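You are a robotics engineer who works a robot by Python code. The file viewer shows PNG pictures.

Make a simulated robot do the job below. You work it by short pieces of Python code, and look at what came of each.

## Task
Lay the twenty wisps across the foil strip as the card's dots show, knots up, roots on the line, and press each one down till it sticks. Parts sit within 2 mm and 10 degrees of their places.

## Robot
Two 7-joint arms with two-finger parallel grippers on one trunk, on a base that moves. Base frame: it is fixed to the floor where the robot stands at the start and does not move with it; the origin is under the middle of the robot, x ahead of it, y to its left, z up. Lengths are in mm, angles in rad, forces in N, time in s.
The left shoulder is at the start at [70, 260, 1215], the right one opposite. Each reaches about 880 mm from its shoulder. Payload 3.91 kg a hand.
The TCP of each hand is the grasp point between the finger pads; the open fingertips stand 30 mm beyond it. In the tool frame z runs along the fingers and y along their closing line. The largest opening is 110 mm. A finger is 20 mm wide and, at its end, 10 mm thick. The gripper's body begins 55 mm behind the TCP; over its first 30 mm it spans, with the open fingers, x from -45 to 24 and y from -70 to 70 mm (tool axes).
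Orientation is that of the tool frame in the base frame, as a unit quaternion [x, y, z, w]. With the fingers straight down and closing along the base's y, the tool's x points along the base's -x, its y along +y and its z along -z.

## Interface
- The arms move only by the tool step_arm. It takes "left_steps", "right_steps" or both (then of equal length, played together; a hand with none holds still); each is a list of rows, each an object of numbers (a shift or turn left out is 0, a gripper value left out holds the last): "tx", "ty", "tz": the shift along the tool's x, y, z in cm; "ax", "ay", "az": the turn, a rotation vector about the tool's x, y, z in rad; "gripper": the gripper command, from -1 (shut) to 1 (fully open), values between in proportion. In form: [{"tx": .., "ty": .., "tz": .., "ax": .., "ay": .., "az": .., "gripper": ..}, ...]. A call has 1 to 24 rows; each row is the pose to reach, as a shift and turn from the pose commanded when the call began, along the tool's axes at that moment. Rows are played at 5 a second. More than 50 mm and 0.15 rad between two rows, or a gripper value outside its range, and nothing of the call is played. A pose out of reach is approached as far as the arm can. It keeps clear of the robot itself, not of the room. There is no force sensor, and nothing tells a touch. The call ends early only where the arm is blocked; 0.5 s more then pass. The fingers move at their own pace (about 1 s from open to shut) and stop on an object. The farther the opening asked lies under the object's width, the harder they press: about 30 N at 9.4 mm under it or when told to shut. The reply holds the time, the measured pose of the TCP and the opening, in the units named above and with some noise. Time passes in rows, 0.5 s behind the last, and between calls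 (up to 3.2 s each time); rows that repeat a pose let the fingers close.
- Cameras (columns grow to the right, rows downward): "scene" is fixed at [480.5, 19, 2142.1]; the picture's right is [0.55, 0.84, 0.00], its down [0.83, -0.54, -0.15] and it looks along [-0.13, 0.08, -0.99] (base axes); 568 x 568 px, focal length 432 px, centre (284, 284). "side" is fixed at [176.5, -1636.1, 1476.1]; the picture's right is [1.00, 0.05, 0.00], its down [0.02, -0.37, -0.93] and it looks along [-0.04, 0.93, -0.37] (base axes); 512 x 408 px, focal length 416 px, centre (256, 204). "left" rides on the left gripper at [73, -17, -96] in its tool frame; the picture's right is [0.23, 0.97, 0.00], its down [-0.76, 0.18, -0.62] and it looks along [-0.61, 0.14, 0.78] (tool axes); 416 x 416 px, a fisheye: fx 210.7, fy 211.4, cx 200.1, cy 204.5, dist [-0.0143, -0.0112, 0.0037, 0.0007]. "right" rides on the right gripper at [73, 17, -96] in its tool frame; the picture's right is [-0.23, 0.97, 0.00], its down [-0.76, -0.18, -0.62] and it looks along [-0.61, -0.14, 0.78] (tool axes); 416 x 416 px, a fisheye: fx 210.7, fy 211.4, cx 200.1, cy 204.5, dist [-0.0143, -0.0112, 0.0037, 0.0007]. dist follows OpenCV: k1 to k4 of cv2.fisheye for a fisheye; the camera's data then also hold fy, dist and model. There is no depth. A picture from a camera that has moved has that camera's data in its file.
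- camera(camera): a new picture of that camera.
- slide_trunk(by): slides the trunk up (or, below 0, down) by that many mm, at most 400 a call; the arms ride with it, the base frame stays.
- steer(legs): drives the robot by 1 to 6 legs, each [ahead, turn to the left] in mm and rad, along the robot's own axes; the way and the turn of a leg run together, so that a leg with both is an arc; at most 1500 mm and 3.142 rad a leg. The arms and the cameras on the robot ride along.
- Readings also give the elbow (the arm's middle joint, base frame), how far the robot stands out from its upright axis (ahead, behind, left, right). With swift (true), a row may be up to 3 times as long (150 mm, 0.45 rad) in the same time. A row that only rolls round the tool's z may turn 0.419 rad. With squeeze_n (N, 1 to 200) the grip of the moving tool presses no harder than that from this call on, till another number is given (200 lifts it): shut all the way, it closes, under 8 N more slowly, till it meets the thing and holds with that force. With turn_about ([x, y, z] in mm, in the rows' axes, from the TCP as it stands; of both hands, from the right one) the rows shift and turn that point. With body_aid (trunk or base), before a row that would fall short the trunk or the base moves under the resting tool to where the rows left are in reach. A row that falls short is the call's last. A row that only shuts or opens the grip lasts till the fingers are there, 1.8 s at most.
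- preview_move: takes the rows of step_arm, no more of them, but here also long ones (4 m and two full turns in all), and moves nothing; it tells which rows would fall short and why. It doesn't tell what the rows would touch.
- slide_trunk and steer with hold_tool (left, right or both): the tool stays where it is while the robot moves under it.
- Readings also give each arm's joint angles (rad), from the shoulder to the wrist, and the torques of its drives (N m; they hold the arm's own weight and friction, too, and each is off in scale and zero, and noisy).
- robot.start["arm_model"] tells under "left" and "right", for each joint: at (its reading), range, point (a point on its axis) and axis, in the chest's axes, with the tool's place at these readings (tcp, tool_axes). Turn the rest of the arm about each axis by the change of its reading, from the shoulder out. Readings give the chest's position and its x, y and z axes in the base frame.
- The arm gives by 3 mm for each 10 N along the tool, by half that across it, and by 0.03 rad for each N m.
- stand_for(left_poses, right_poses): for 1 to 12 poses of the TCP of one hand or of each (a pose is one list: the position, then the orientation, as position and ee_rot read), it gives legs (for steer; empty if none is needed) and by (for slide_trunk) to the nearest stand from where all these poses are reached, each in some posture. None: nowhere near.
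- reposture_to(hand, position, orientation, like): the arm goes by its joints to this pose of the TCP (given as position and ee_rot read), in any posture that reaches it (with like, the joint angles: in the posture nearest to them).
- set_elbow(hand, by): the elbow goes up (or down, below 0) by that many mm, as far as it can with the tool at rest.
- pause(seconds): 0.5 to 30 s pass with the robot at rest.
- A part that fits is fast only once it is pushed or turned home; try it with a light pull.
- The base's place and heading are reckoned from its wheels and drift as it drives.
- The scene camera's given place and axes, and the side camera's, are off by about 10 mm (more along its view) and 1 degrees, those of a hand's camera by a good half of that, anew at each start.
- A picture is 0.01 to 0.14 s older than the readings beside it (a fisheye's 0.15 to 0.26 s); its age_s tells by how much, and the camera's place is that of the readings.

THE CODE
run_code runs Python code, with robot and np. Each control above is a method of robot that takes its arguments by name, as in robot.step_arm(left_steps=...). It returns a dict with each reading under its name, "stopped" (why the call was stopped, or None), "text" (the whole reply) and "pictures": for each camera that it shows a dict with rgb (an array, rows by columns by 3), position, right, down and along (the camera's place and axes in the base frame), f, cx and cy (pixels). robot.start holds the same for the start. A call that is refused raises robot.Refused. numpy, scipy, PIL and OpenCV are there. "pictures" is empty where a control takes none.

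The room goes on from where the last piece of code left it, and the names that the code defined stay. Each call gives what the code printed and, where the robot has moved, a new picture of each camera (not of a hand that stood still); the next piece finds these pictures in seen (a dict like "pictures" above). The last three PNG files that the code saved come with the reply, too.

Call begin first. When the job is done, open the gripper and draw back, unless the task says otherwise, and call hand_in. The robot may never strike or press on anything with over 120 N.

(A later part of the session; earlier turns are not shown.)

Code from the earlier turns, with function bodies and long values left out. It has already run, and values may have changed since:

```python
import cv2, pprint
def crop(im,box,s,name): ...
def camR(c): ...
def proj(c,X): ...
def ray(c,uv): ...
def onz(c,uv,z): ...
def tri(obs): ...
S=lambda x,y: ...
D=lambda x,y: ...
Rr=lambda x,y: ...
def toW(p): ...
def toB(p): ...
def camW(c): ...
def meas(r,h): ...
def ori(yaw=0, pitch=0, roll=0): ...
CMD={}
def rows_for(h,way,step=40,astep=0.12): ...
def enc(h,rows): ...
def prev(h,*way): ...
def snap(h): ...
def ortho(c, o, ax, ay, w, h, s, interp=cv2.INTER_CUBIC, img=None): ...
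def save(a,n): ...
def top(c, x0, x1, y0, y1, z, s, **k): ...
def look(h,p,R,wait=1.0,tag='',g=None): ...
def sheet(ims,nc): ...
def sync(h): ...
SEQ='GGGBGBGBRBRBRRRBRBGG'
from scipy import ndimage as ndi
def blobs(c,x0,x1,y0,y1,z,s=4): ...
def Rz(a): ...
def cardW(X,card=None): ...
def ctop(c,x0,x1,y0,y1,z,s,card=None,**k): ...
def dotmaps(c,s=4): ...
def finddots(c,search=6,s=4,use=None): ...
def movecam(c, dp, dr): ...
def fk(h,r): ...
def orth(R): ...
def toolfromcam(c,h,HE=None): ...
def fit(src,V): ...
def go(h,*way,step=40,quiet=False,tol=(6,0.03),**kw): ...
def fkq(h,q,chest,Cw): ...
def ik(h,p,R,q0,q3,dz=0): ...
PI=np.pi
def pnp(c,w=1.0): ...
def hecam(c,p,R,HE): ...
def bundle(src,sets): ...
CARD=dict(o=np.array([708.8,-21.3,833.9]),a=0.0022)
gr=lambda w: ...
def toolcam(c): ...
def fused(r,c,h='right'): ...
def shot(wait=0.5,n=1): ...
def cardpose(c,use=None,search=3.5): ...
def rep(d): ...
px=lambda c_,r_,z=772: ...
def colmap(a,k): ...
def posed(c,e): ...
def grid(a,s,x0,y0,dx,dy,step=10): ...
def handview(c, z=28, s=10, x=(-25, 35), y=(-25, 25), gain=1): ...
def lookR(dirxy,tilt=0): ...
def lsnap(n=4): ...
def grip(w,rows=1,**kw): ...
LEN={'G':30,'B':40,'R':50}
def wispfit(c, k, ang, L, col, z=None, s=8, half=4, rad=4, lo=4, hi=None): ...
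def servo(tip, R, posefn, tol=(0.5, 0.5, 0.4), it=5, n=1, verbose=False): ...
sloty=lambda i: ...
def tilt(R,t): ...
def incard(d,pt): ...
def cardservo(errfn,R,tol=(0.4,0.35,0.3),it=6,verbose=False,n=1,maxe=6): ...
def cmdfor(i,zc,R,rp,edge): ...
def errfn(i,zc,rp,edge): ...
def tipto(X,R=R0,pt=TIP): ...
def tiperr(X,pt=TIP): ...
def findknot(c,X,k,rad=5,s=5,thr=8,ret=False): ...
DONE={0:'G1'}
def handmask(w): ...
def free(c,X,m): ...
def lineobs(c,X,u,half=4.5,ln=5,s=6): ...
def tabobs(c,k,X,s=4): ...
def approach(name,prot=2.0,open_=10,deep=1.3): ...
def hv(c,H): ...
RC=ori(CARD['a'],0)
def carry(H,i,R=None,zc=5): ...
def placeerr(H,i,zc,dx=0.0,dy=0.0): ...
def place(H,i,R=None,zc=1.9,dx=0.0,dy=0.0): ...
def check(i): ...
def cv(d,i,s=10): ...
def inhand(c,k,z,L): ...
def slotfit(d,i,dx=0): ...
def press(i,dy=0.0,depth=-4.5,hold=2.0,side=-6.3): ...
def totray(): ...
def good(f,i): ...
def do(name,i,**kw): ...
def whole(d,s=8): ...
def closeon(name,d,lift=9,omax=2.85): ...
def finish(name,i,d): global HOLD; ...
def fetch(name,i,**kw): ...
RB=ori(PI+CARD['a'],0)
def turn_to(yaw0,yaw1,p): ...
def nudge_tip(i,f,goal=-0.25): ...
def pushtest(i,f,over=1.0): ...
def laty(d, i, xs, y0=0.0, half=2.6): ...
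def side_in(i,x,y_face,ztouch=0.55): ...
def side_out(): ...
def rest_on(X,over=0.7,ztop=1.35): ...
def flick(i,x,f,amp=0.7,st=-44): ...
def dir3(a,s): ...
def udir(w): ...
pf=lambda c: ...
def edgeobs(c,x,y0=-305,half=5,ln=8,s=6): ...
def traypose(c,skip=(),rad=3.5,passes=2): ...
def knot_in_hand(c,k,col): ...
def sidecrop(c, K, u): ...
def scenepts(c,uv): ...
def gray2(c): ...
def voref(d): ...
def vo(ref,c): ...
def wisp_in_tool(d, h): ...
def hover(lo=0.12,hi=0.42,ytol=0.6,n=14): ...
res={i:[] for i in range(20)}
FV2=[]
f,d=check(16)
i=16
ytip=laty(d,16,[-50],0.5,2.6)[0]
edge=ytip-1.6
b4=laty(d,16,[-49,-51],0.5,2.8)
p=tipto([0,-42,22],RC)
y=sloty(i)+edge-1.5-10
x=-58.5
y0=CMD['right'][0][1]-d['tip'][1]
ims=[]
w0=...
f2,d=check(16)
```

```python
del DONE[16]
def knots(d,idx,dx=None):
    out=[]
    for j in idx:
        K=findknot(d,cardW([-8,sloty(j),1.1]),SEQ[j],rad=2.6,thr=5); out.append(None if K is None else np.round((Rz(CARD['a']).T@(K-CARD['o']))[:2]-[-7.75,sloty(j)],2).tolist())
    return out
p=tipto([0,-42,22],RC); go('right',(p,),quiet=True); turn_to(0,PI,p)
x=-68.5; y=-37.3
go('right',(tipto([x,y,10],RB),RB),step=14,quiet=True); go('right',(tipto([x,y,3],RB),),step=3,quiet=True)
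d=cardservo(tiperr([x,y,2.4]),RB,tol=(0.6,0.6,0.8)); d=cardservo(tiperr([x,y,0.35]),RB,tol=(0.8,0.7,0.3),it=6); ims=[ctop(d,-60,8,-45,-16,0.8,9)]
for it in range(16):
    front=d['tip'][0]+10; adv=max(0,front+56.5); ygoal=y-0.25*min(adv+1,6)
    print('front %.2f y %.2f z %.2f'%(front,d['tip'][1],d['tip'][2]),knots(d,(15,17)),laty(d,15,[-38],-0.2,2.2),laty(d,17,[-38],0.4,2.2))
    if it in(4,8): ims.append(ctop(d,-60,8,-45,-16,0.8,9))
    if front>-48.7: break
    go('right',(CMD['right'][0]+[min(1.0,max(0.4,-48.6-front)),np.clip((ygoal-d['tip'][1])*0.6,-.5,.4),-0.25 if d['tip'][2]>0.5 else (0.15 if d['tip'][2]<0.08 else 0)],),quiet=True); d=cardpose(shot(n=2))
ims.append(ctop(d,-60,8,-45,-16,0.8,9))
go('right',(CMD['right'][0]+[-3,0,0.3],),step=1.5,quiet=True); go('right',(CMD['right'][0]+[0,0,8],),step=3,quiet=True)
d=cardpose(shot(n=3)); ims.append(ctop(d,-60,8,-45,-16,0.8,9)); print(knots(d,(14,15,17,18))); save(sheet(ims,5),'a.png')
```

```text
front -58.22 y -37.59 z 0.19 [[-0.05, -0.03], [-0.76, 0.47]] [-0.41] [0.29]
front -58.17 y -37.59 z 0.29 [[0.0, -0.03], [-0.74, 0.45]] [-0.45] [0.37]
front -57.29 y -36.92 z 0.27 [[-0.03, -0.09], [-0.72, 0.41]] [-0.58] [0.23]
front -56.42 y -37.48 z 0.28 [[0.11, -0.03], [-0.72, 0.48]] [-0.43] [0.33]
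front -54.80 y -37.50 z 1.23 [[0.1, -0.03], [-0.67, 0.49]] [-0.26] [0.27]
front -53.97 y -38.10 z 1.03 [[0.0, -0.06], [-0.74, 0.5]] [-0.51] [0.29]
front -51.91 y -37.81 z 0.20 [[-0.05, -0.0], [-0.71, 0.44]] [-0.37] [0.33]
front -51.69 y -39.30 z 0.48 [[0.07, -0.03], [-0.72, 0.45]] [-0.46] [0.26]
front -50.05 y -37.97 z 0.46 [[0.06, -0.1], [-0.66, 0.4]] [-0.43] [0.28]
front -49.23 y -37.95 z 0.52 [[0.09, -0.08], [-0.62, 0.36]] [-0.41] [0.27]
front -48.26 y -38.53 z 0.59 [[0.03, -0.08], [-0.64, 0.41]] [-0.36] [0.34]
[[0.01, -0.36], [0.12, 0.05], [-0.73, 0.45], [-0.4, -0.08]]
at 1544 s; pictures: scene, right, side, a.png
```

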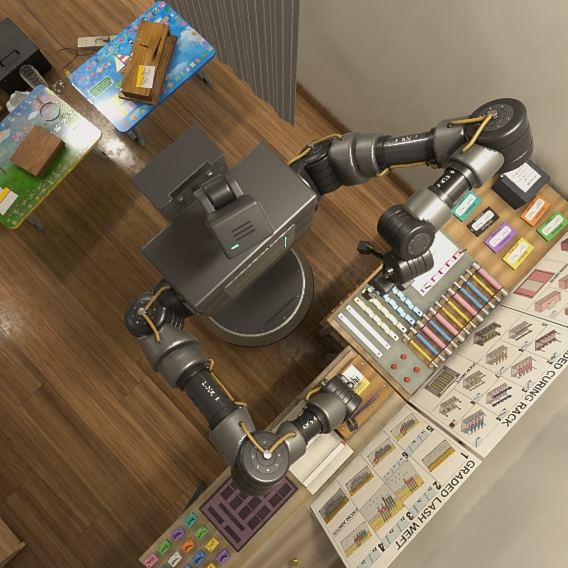

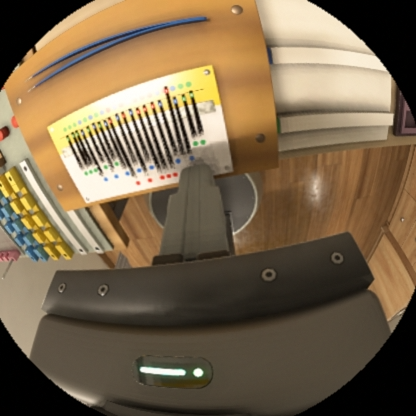

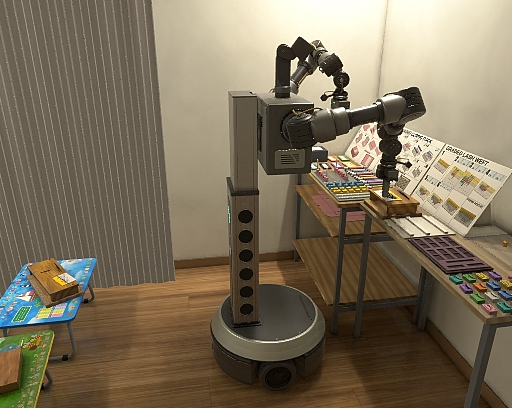

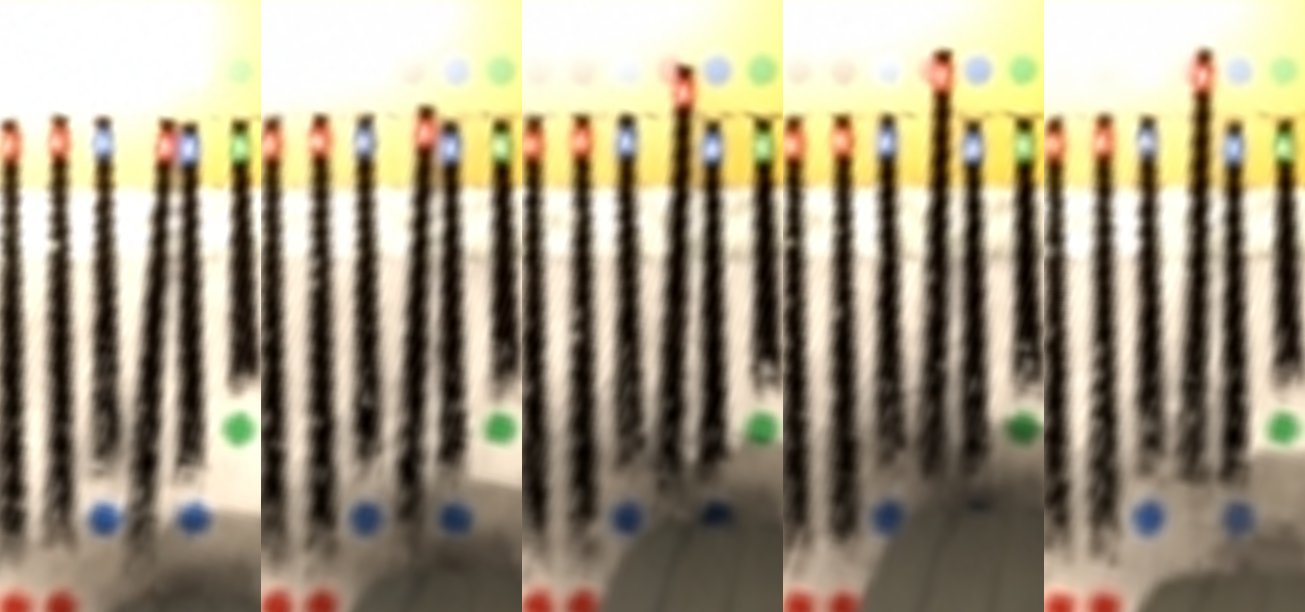

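```python
def flickB(i,x,side,yedge,amp=0.3,sts=(-36,-40,-44),yc=0.0,maxask=1.3):
    # side=+1: finger comes from the right and pushes left; yedge: expected contact, card y
    y=yedge-side*(10+1.5)
    go('right',(tipto([x,y,8],RB),RB),step=14,quiet=True); go('right',(tipto([x,y,3],RB),),step=3,quiet=True)
    d=cardservo(tiperr([x,y,2.4]),RB,tol=(0.5,0.5,0.8)); d=cardservo(tiperr([x,y,0.35]),RB,tol=(0.8,0.7,0.3),it=6)
    y0=CMD['right'][0][1]-d['tip'][1]; d=cardpose(shot(n=3)); meas_=lambda d:np.r_[laty(d,i,sts,yc,2.3).mean(),laty(d,i,[-12],yc,2.3)[0]]
    w0=meas_(d); ims=[ctop(d,-60,0,sloty(i)-9,sloty(i)+9,0.8,12)]
    for it in range(12):
        go('right',(CMD['right'][0]+[0,side*0.3,-0.25 if d['tip'][2]>0.55 else (0.2 if d['tip'][2]<0.1 else 0)],),quiet=True); d=cardpose(shot(n=3))
        face=side*(d['tip'][1]-yedge)+10; ask=side*(CMD['right'][0][1]-y0-yedge)+10; m=(meas_(d)-w0)*side
        print('asked %.2f face %.2f x %.2f z %.2f  moved near tip, at root'%(ask,face,d['tip'][0],d['tip'][2]),m)
        if m[0]>amp or abs(m[1])>0.5 or face>0.9 or ask>maxask: break
    ims.append(ctop(d,-60,0,sloty(i)-9,sloty(i)+9,0.8,12))
    go('right',(CMD['right'][0]+[0,-side*2.8,0.3],),step=1.4,quiet=True); d=cardpose(shot(n=3)); print('released: face %.2f'%(side*(d['tip'][1]-yedge)+10),(meas_(d)-w0)*side)
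    ims.append(ctop(d,-60,0,sloty(i)-9,sloty(i)+9,0.8,12)); go('right',(CMD['right'][0]+[0,0,9],),step=3,quiet=True); return ims
ims=flickB(14,-59.8,1,-24.7,yc=-0.2); save(sheet(ims,3),'a.png')
```

```text
asked -1.91 face -2.21 x -60.41 z 0.38  moved near tip, at root [-0.03  0.  ]
asked -1.61 face -2.19 x -60.38 z 0.41  moved near tip, at root [0.14 0.01]
asked -1.31 face -1.92 x -60.12 z 0.52  moved near tip, at root [0.16 0.  ]
asked -1.01 face -1.91 x -60.14 z 0.56  moved near tip, at root [0.17 0.01]
asked -0.71 face -1.93 x -60.11 z 0.62  moved near tip, at root [0.16 0.02]
asked -0.41 face -1.92 x -60.13 z 0.58  moved near tip, at root [0.13 0.  ]
asked -0.11 face -1.91 x -60.12 z 0.57  moved near tip, at root [0.15 0.01]
asked 0.19 face -1.88 x -60.16 z 0.54  moved near tip, at root [ 0.12 -0.  ]
asked 0.49 face -1.86 x -60.17 z 0.52  moved near tip, at root [0.11 0.01]
asked 0.79 face -1.57 x -60.08 z 0.63  moved near tip, at root [-0.01 -0.05]
asked 1.09 face -0.97 x -59.96 z 0.66  moved near tip, at root [ 0.1  -0.04]
asked 1.39 face -0.97 x -59.95 z 0.65  moved near tip, at root [ 0.05 -0.06]
released: face -1.21 [ 0.15 -0.02]
at 1571 s; pictures: scene, side, a.png
```

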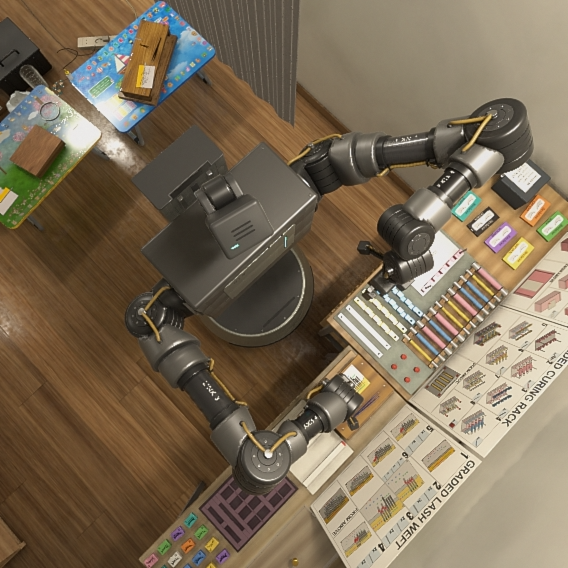

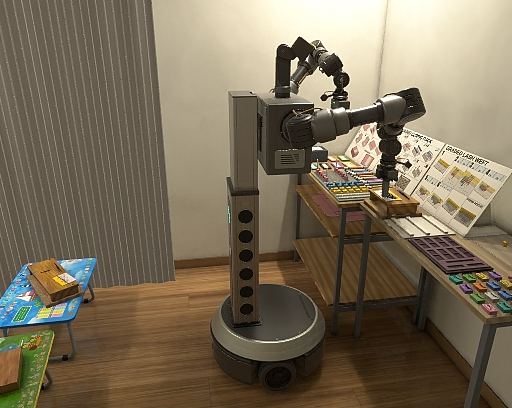

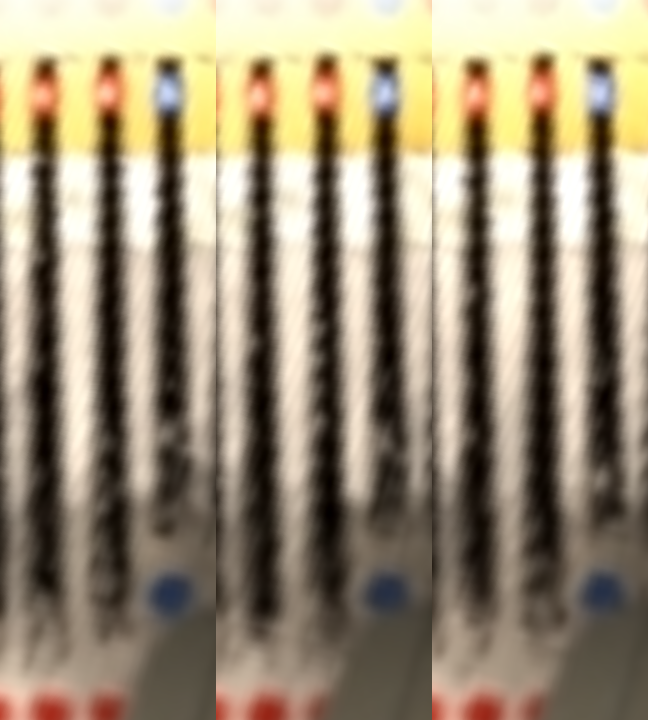

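```python
USE=[j for j in range(40) if j!=16]
def cp(n=3): return cardpose(shot(n=n),use=USE)
def flickB(i,x,side,yedge,amp=0.3,sts=(-34,-38,-42),yc=0.0):
    y=yedge-side*(10+1.8)
    go('right',(tipto([x,y,8],RB),RB),step=14,quiet=True); go('right',(tipto([x,y,3],RB),),step=3,quiet=True)
    d=cardservo(tiperr([x,y,2.4]),RB,tol=(0.5,0.5,0.8))
    go('right',(CMD['right'][0]+[0,0,-d['tip'][2]-1.5],),step=1.3,quiet=True); d=cp(); VR=voref(d); zt=d['tip'][2]; print('touch',d['tip'],d['n'])
    go('right',(CMD['right'][0]+[0,0,2.0],),step=1,quiet=True)
    meas_=lambda d:np.r_[laty(d,i,sts,yc,2.3).mean(),laty(d,i,[-12],yc,2.3)[0]]
    d=cp(); w0=meas_(d); ims=[ctop(d,-60,0,sloty(i)-9,sloty(i)+9,0.8,12)]
    for it in range(16):
        h=d['tip'][2]-zt; ok=0.08<h<0.8
        go('right',(CMD['right'][0]+[0,side*0.3*ok,0.3 if h<0.15 else (-0.25 if h>0.65 else 0)],),quiet=True); d=cp()
        face=side*(d['tip'][1]-yedge)+10; m=(meas_(d)-w0)*side
        print('face %.2f x %.2f h %.2f  moved near tip, at root'%(face,d['tip'][0],d['tip'][2]-zt),m)
        if m[0]>amp or abs(m[1])>0.5 or face>0.8: break
    ims.append(ctop(d,-60,0,sloty(i)-9,sloty(i)+9,0.8,12))
    go('right',(CMD['right'][0]+[0,-side*2.8,0.3],),step=1.4,quiet=True); d=cp(); print('released: face %.2f'%(side*(d['tip'][1]-yedge)+10),(meas_(d)-w0)*side)
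    ims.append(ctop(d,-60,0,sloty(i)-9,sloty(i)+9,0.8,12)); go('right',(CMD['right'][0]+[0,0,9],),step=3,quiet=True); return ims
ims=flickB(14,-59.8,1,-24.7,amp=0.38,yc=-0.2); save(sheet(ims,3),'a.png')
```

```text
touch [-58.93 -36.58   0.63] 32
face -1.74 x -58.89 h 0.77  moved near tip, at root [ 0.09 -0.  ]
face -1.09 x -57.90 h -0.23  moved near tip, at root [ 0.05 -0.01]
face -1.09 x -57.91 h -0.25  moved near tip, at root [ 0.05 -0.03]
face -1.08 x -57.91 h -0.25  moved near tip, at root [ 0.05 -0.02]
face -1.09 x -57.89 h -0.23  moved near tip, at root [ 0.05 -0.02]
face -1.00 x -57.88 h 0.78  moved near tip, at root [ 0.05 -0.02]
face -1.06 x -57.72 h 0.80  moved near tip, at root [ 0.1  -0.04]
face -0.27 x -58.31 h 0.48  moved near tip, at root [-0.01 -0.05]
face -0.28 x -58.29 h 0.50  moved near tip, at root [ 0.   -0.05]
face 0.52 x -58.85 h 1.58  moved near tip, at root [ 0.01 -0.04]
face 0.55 x -58.87 h 1.55  moved near tip, at root [-0.02 -0.12]
face -0.16 x -57.96 h 0.69  moved near tip, at root [ 0.04 -0.02]
face 0.64 x -58.58 h 0.18  moved near tip, at root [ 0.08 -0.08]
face 1.31 x -57.68 h 0.26  moved near tip, at root [ 0.34 -0.12]
released: face -2.16 [ 0.02 -0.02]
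at 1592 s; pictures: scene, side, a.png
```

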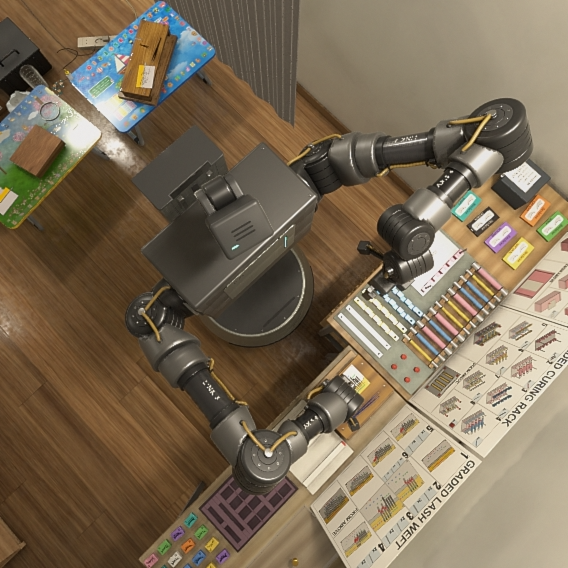

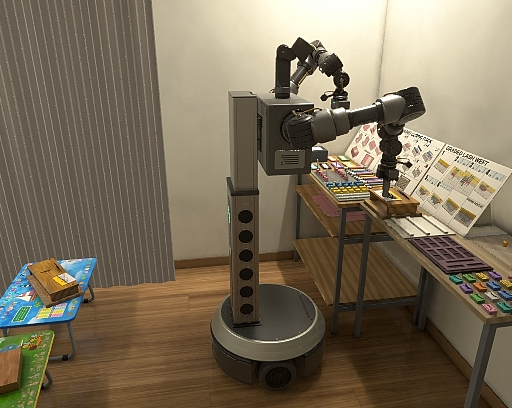

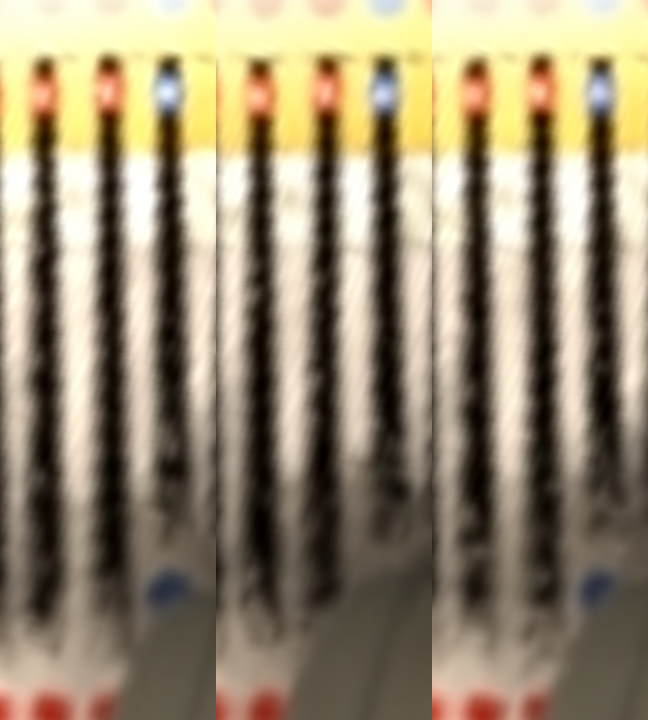

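```python
p=tipto([5,-42,22],RC); go('right',(p,),quiet=True); turn_to(PI,0,p)
def r5(d,x0):
    K=findknot(d,cardW([x0,sloty(16)-0.5,1.1]),'R',rad=3.2,thr=5)
    return (None if K is None else (Rz(CARD['a']).T@(K-CARD['o']))[:2]-[-7.75,sloty(16)]),laty(d,16,[-11,-25,-38],-0.3,2.3)
def tipend(d,i,y0=0.0):
    a=ctop(d,-62,-25,sloty(i)+y0-0.8,sloty(i)+y0+0.8,0.6,8).astype(float).mean((1,2)); th=(np.percentile(a,92)+a[:40].mean())/2; j=np.nonzero(ndi.gaussian_filter1d(a,4)<th)[0].max(); return -25-j/8
go('right',(tipto([28,-44,14],RC),RC),quiet=True); d=cp(); print(r5(d,-0.5),tipend(d,16)); ims=[ctop(d,-60,8,-45,-16,0.8,9)]
X=np.array([8.3,-33.5-3,3.2])
go('right',(tipto(X+[0,0,6],RC),RC,-1.0),step=10,quiet=True); go('right',(tipto(X,RC),),step=3,quiet=True)
d=cardservo(tiperr(X),RC,tol=(0.5,0.8,0.6),it=6)
go('right',(CMD['right'][0]+[0,0,1.2-d['tip'][2]],),step=1,quiet=True); d=cp()
for it in range(4):
    if d['tip'][2]<1.3: break
    go('right',(CMD['right'][0]+[0,0,-0.3],),quiet=True); d=cp()
t0=d['tip'].copy(); print(t0,tipend(d,16),laty(d,16,[-11,-25,-38],-0.3,2.3))
for it in range(7):
    go('right',(CMD['right'][0]+[-0.4,0.15,-0.2 if d['tip'][2]>1.35 else 0],),quiet=True); d=cp()
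    print(d['tip']-t0,'z %.2f'%d['tip'][2],'tip end %.2f'%tipend(d,16),laty(d,16,[-11,-25,-38],-0.3,2.3))
    if d['tip'][0]<6.9: break
go('right',(CMD['right'][0]+[0,0,2.5],),step=1,quiet=True); go('right',(CMD['right'][0]+[0,0,7],),(tipto([28,-44,14],RC),),step=8,quiet=True)
d=cp(); print(r5(d,-1.8),tipend(d,16)); ims.append(ctop(d,-60,8,-45,-16,0.8,9)); save(sheet(ims,2),'a.png')
```

```text
(array([ 7.85, -0.18]), array([-0.84, -0.41, -0.01])) -60.125
[  7.91 -35.72   1.14] -60.375 [-0.34  0.01  0.31]
[0.15 0.01 0.05] z 1.19 tip end -60.38 [-0.34  0.03  0.34]
[-0.42 -0.57  0.03] z 1.17 tip end -60.75 [-0.87 -0.58 -0.4 ]
[-0.81 -0.19 -0.08] z 1.06 tip end -60.25 [-0.48 -0.17  0.08]
[-0.88 -0.1  -0.07] z 1.07 tip end -60.38 [-0.41 -0.09  0.17]
[-0.91 -0.03 -0.11] z 1.03 tip end -60.25 [-0.34 -0.04  0.26]
[-2.17  0.14 -0.03] z 1.11 tip end -60.25 [-0.3  -0.04  0.22]
(array([6.82, 0.09]), array([-0.35, -0.07,  0.23])) -45.125
at 1615 s; pictures: scene, right, side, a.png
```

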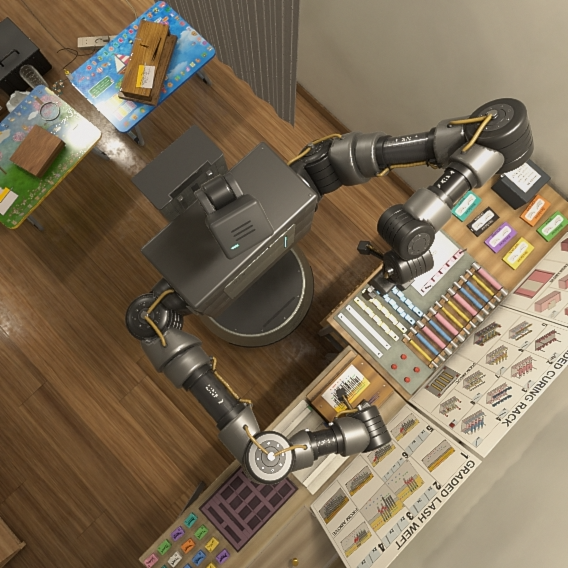

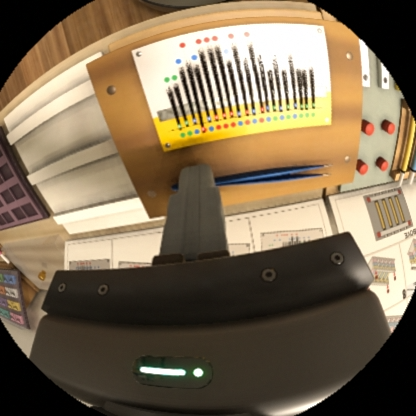

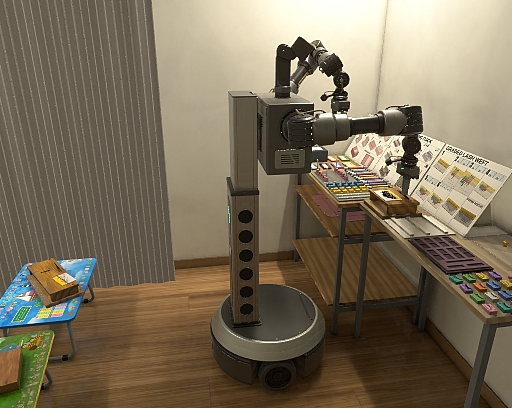

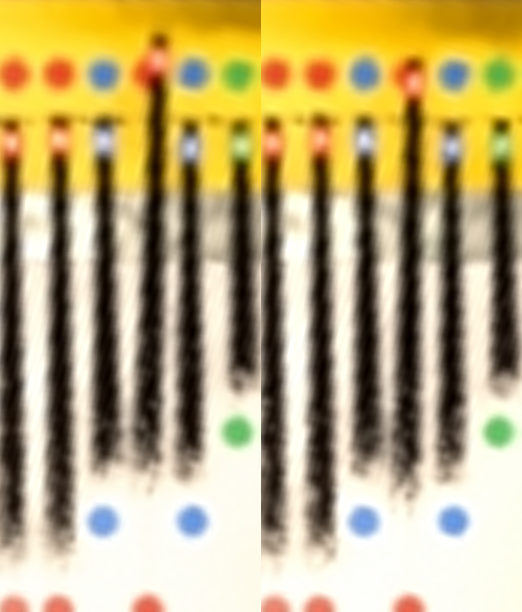

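```python
RS=ori(CARD['a']+0.15,0); CP=np.array([10,7.8,29.6])   # point of the near face that meets the root
def rootpos(d,xg):
    # root end of wisp 16 from the brightness profile of its knot
    K=findknot(d,cardW([xg,sloty(16),1.1]),'R',rad=2.5,thr=3)
    return None if K is None else (Rz(CARD['a']).T@(K-CARD['o']))[0]+7.75
X=np.array([4.2,sloty(16)-0.4,0.0])
go('right',(tipto(X+[0,0,9],RS,CP),RS),step=10,quiet=True); go('right',(tipto(X+[0,0,3],RS,CP),),step=3,quiet=True)
d=cardservo(tiperr(X+[0,0,2.4],CP),RS,tol=(0.6,0.5,0.8)); d=cardservo(tiperr(X+[0,0,0.5],CP),RS,tol=(0.9,0.6,0.3),it=6)
for it in range(26):
    c_=incard(d,CP); ly=laty(d,16,[-13,-25,-38],0.0,2.3); print('face %.2f y %.2f z %.2f'%(c_[0]+5,c_[1]-sloty(16),c_[2]),ly)
    if c_[0]+5<1.0: break
    contact=c_[0]<2.2
    dy=np.clip(-ly[0]*0.5,-.3,.3) if contact else np.clip((X[1]-c_[1])*0.5,-.3,.3)
    go('right',(CMD['right'][0]+[-0.8 if c_[0]+5>3 else -0.35,dy,-0.2 if c_[2]>0.75 else (0.2 if c_[2]<0.3 else 0)],),quiet=True); d=cp(2)
go('right',(CMD['right'][0]+[3,0,0.3],),step=1.5,quiet=True); go('right',(CMD['right'][0]+[1,0,8],),step=3,quiet=True)
f,d=check(16); print(f,[slotfit(d,j) for j in(15,17,18,19)]); save(ctop(d,-62,8,-55,-12,0.8,11),'a.png')
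```

```text
face 8.49 y -0.10 z 0.80 [-0.3  -0.09  0.22]
face 7.99 y 0.66 z -0.03 [-0.26 -0.09  0.23]
face 7.33 y -0.03 z 0.79 [-0.32 -0.07  0.24]
face 6.10 y 0.05 z 0.71 [-0.33 -0.08  0.17]
face 6.17 y 0.01 z 0.68 [-0.31 -0.08  0.21]
face 6.17 y 0.04 z 0.66 [-0.31 -0.07  0.21]
face 4.87 y 0.12 z 0.53 [-0.44 -0.12  0.2 ]
face 3.93 y 0.17 z 0.15 [-0.54 -0.2   0.13]
face 3.35 y -0.40 z 1.00 [-0.74 -0.24  0.05]
face 2.79 y 0.33 z 0.82 [-0.53 -0.2  -0.16]
face 2.21 y 1.16 z 0.64 [-0.2  -0.19 -0.26]
face 2.25 y 1.17 z 0.60 [-0.2  -0.2  -0.25]
face 1.69 y 0.49 z 0.48 [-0.6  -0.29 -0.2 ]
face 1.11 y 1.23 z 1.34 [-0.4  -0.19 -0.16]
face 1.10 y 1.26 z 1.38 [-0.42 -0.18 -0.08]
face -0.18 y 1.40 z 0.15 [-0.51 -0.26 -0.16]
[ 0.57 -0.38 -0.43] [array([-0.07, -0.11,  0.41]), array([-0.83,  0.38,  0.03]), array([-0.52, -0.18,  0.94]), array([ 0.71, -0.25,  0.05])]
at 1638 s; pictures: scene, side, a.png
```

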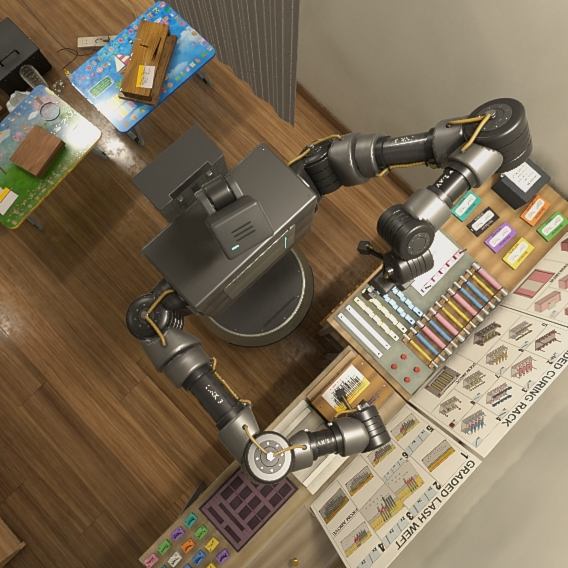

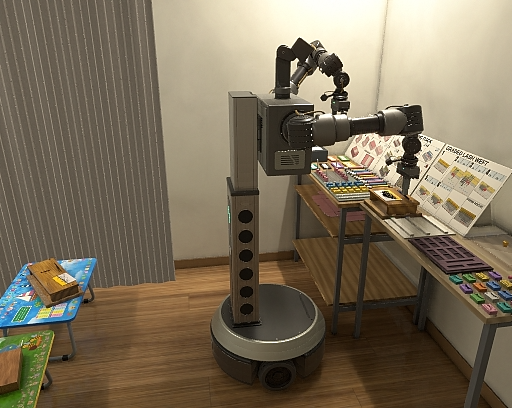

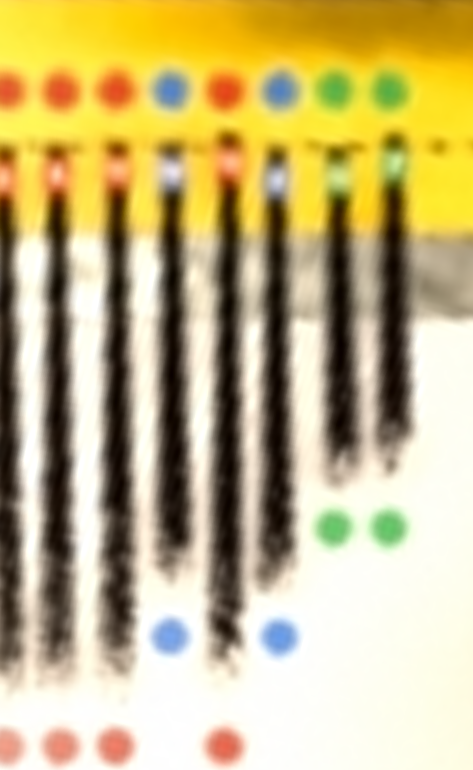

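```python
import inspect, dis
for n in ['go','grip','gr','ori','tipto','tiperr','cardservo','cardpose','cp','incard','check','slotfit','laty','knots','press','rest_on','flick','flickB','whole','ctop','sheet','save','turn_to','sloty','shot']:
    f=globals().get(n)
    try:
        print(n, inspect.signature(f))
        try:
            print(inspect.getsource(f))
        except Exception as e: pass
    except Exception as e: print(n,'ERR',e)
print([round(sloty(i),2) for i in range(20)])
print(CMD)
```

```text
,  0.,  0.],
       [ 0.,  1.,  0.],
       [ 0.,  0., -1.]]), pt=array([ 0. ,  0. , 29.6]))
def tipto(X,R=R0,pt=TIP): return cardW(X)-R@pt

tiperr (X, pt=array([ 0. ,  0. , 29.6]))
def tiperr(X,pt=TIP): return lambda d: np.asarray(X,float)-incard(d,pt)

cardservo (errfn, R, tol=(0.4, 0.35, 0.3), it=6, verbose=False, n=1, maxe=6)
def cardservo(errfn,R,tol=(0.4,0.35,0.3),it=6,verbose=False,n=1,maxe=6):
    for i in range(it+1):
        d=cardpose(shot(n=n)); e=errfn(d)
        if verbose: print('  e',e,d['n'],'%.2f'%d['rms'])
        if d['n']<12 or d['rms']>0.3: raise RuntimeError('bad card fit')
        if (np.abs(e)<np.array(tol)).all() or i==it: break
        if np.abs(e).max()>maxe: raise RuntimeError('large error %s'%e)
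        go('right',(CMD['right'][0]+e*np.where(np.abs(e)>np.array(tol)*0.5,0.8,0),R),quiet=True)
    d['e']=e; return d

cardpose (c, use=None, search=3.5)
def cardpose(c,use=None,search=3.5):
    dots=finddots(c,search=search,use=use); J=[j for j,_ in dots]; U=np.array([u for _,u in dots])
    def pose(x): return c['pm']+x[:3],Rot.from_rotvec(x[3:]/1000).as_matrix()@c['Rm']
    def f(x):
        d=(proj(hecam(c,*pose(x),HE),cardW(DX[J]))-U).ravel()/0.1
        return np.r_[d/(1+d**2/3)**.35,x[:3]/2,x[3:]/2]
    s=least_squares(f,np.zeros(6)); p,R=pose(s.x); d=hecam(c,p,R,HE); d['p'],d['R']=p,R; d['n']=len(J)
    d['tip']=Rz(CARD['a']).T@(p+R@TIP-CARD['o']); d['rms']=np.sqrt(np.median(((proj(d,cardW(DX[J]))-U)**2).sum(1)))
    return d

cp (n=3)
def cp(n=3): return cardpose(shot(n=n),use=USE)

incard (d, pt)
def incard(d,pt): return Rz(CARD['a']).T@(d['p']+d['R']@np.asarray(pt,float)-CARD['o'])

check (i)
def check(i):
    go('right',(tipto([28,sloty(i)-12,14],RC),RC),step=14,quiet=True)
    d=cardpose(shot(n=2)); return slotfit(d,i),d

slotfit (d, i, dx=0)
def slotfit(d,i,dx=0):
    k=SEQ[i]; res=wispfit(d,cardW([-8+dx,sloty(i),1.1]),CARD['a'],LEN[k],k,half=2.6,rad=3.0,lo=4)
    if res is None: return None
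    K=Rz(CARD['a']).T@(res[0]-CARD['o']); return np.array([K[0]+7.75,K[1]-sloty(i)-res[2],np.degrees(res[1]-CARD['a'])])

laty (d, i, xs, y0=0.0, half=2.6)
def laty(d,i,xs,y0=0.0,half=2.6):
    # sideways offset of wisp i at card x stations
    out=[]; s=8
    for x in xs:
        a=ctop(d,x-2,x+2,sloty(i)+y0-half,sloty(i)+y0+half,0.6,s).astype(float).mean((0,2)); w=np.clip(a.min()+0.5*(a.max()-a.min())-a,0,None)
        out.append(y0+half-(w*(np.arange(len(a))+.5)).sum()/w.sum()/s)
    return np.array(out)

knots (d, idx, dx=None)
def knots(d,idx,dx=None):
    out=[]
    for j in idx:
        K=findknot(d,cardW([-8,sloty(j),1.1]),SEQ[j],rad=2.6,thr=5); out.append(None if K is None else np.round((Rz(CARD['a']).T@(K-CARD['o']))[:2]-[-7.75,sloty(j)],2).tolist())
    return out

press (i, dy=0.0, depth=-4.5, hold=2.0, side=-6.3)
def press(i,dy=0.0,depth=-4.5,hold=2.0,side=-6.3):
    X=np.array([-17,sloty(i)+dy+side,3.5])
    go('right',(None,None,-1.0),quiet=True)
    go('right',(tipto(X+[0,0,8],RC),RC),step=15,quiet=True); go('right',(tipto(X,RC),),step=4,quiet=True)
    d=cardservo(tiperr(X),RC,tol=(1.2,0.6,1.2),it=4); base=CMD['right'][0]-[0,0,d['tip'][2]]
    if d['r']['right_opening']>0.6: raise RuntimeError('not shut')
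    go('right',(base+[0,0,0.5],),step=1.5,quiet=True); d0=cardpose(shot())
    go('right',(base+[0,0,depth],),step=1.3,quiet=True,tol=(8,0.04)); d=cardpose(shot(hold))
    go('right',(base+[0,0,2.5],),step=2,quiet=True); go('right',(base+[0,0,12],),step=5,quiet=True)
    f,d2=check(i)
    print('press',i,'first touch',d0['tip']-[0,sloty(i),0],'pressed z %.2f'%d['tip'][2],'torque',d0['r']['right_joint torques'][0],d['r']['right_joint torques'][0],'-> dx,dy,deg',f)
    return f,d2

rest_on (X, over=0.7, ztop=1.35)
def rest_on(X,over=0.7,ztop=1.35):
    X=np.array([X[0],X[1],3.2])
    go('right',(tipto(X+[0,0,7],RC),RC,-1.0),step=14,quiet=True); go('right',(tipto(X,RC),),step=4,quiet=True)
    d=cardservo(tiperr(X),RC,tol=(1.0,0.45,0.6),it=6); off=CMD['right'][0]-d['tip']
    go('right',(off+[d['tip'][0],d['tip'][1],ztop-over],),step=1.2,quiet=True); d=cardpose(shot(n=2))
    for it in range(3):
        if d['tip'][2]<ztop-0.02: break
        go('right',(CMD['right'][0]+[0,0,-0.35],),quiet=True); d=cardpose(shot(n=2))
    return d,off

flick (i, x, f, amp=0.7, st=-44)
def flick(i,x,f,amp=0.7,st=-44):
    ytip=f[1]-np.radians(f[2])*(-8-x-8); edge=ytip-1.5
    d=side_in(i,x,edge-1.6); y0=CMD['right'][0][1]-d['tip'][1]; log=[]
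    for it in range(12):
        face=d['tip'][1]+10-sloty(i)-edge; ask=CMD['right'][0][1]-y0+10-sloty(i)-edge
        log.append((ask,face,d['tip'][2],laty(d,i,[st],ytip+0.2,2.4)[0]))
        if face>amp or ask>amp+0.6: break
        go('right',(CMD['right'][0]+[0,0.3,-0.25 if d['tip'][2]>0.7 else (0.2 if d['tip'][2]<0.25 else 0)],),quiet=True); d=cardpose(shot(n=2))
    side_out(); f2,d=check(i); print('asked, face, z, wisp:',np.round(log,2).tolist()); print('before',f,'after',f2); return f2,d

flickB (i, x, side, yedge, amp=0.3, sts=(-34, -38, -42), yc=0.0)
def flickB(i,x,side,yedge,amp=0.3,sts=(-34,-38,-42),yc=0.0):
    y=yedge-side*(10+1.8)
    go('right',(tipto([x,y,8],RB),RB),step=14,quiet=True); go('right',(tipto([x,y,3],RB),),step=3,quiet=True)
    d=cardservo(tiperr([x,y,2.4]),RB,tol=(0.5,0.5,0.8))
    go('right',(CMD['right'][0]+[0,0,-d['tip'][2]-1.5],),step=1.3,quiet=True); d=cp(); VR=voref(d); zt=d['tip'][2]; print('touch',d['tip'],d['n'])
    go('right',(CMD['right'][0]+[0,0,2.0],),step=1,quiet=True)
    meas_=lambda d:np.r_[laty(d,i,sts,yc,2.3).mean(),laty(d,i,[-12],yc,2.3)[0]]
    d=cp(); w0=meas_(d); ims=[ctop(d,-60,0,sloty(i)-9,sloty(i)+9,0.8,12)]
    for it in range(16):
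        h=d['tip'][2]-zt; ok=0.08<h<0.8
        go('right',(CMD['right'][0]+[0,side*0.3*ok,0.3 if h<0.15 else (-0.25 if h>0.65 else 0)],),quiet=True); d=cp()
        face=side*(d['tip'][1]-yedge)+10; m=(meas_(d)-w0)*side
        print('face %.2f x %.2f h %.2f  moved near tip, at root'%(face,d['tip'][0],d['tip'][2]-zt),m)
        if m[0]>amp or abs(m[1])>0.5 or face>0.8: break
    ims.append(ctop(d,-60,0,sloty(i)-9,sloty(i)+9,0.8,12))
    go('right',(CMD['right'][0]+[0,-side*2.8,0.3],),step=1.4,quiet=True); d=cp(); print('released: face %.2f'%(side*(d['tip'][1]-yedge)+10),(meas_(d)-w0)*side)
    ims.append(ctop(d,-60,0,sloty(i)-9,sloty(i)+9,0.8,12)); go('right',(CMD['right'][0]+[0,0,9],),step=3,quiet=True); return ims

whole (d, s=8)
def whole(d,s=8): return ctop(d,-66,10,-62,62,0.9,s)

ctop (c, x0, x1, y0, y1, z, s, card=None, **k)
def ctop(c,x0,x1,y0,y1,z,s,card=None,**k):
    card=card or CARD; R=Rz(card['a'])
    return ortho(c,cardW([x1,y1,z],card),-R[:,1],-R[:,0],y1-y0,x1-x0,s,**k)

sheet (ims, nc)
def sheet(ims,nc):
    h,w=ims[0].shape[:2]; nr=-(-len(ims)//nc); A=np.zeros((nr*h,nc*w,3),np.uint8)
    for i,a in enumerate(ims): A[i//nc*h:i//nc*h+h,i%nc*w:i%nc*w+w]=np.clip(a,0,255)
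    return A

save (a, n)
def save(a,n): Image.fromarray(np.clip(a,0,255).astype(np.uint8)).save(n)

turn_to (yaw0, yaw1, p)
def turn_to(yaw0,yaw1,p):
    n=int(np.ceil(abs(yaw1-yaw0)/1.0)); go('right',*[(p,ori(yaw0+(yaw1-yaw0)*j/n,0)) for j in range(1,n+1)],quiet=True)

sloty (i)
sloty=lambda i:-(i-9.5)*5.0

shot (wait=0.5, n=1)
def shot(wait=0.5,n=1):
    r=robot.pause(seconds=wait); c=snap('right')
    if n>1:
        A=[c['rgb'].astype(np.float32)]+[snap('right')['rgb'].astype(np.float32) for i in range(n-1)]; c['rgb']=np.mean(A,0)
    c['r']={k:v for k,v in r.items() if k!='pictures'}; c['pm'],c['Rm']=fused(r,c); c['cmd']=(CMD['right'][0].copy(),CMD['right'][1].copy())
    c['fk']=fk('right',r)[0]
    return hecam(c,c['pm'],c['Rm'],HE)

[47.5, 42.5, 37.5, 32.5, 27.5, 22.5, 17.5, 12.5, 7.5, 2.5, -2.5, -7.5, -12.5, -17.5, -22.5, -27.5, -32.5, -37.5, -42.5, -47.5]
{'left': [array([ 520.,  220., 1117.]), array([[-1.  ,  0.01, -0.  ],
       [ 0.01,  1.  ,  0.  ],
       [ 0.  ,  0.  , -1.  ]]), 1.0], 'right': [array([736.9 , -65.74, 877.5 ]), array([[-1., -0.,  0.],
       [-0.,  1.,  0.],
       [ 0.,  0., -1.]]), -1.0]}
at 1638 s; pictures: none, as the robot has not moved
```

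```python
d=cp()
print(d['tip'],d['n'],d['rms'])
save(whole(d,8),'whole.png')
save(cv2.resize(np.clip(d['rgb'],0,255).astype(np.uint8),None,fx=2,fy=2,interpolation=cv2.INTER_CUBIC),'raw.png')
for i in range(13,20): print(i,SEQ[i],slotfit(d,i))
```

```text
[ 27.24 -44.35  15.35] 29 0.12338842312299902
13 R [-0.22  0.19 -0.1 ]
14 R [-0.07 -0.19  0.07]
15 B [-0.1  -0.15  0.28]
16 R [ 0.62 -0.36 -0.37]
17 B [-0.81  0.39  0.08]
18 G [-0.54 -0.2   0.87]
19 G [ 0.68 -0.29 -0.1 ]
at 1638 s; pictures: scene, side, whole.png, raw.png
```

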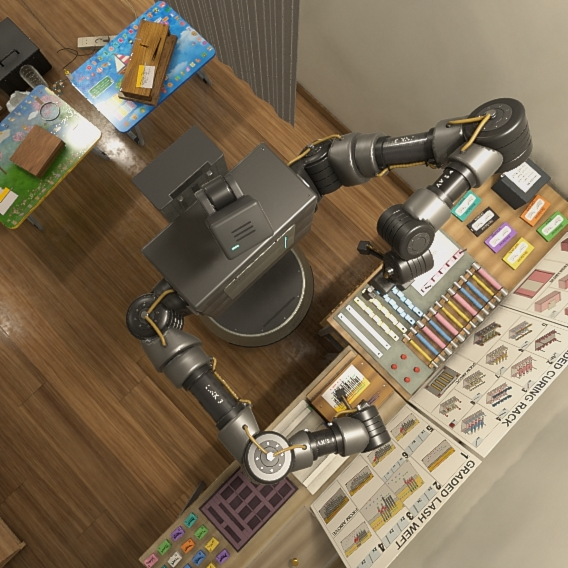

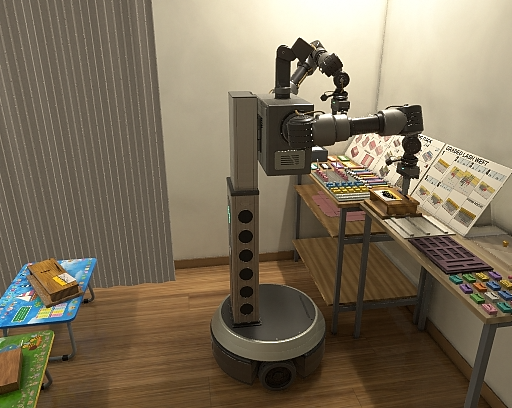

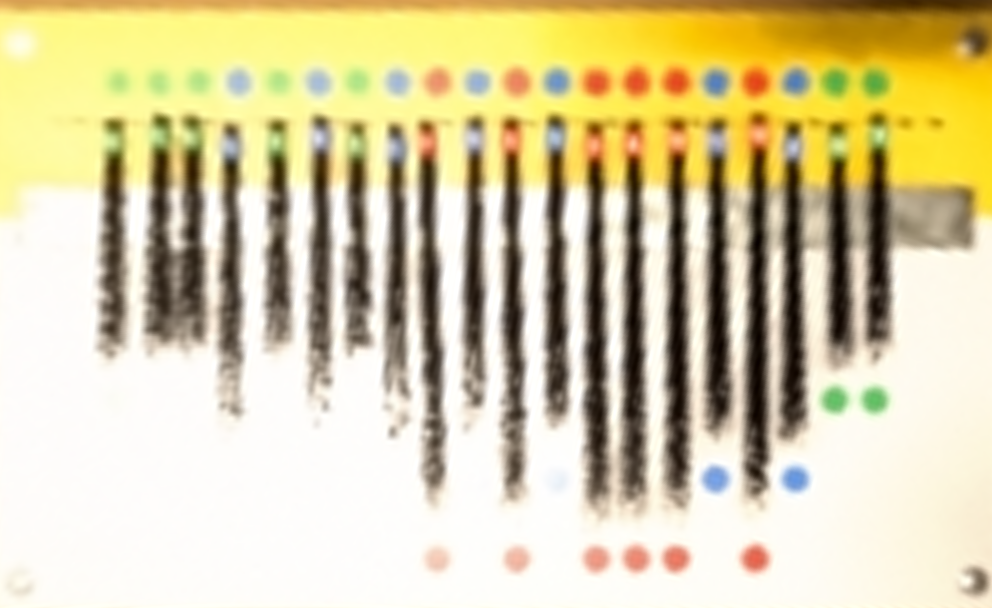

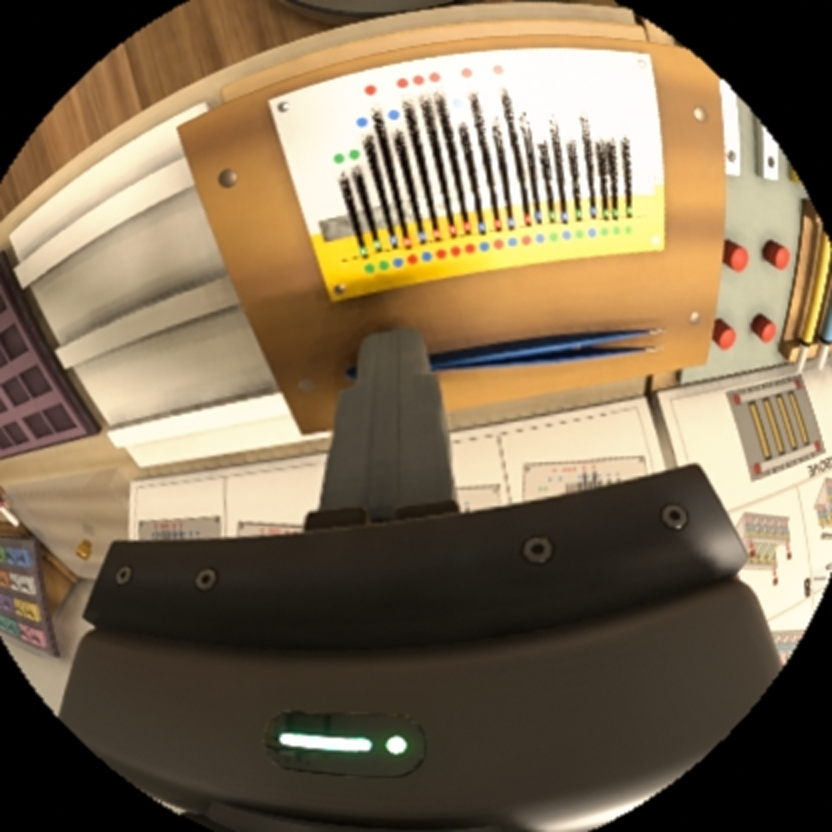

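```python
print(np.abs(RC-ori(CARD['a'])).max(), CARD['a'])
RR=ori(CARD['a'],0,-0.10); PE=np.array([0,10,29.6])
XE=np.array([-16.0,-30.3,3.5])
go('right',(tipto(XE+[0,0,9],RR,PE),RR,-1.0),step=14,quiet=True)
go('right',(tipto(XE,RR,PE),),step=4,quiet=True)
d=cardservo(tiperr(XE,PE),RR,tol=(1.0,0.3,0.6),it=8,verbose=True)
print('edge',incard(d,PE),'other edge',incard(d,[0,-10,29.6]),d['r']['right_opening'])
e=incard(d,PE)
go('right',(CMD['right'][0]+[0,0,0.8-e[2]],),step=1.2,quiet=True); d=cp(2)
print('edge',incard(d,PE),'other edge',incard(d,[0,-10,29.6]),d['n'],d['rms'],d['r']['right_joint torques'])
save(cv2.resize(np.clip(d['rgb'],0,255).astype(np.uint8)[60:260,100:300],None,fx=5,fy=5,interpolation=cv2.INTER_CUBIC),'raw.png')
```

```text
0.0 0.0022
  e [-1.61 -1.09  0.87] 35 0.11
  e [ 0.55  0.64 -0.26] 36 0.12
  e [ 0.54  0.68 -0.27] 36 0.11
  e [-0.37 -0.14 -1.11] 35 0.08
  e [-0.47 -0.23  0.14] 36 0.11
edge [-15.53 -30.07   3.36] other edge [-15.5  -49.96   5.43] 0.0
edge [-15.63 -29.76   0.84] other edge [-15.61 -49.65   2.93] 36 0.10102932794581401 [21.41, 0.75, 5.77, -2.33, -0.24, -0.1, 0.14]
at 1647 s; pictures: scene, right, side, raw.png
```

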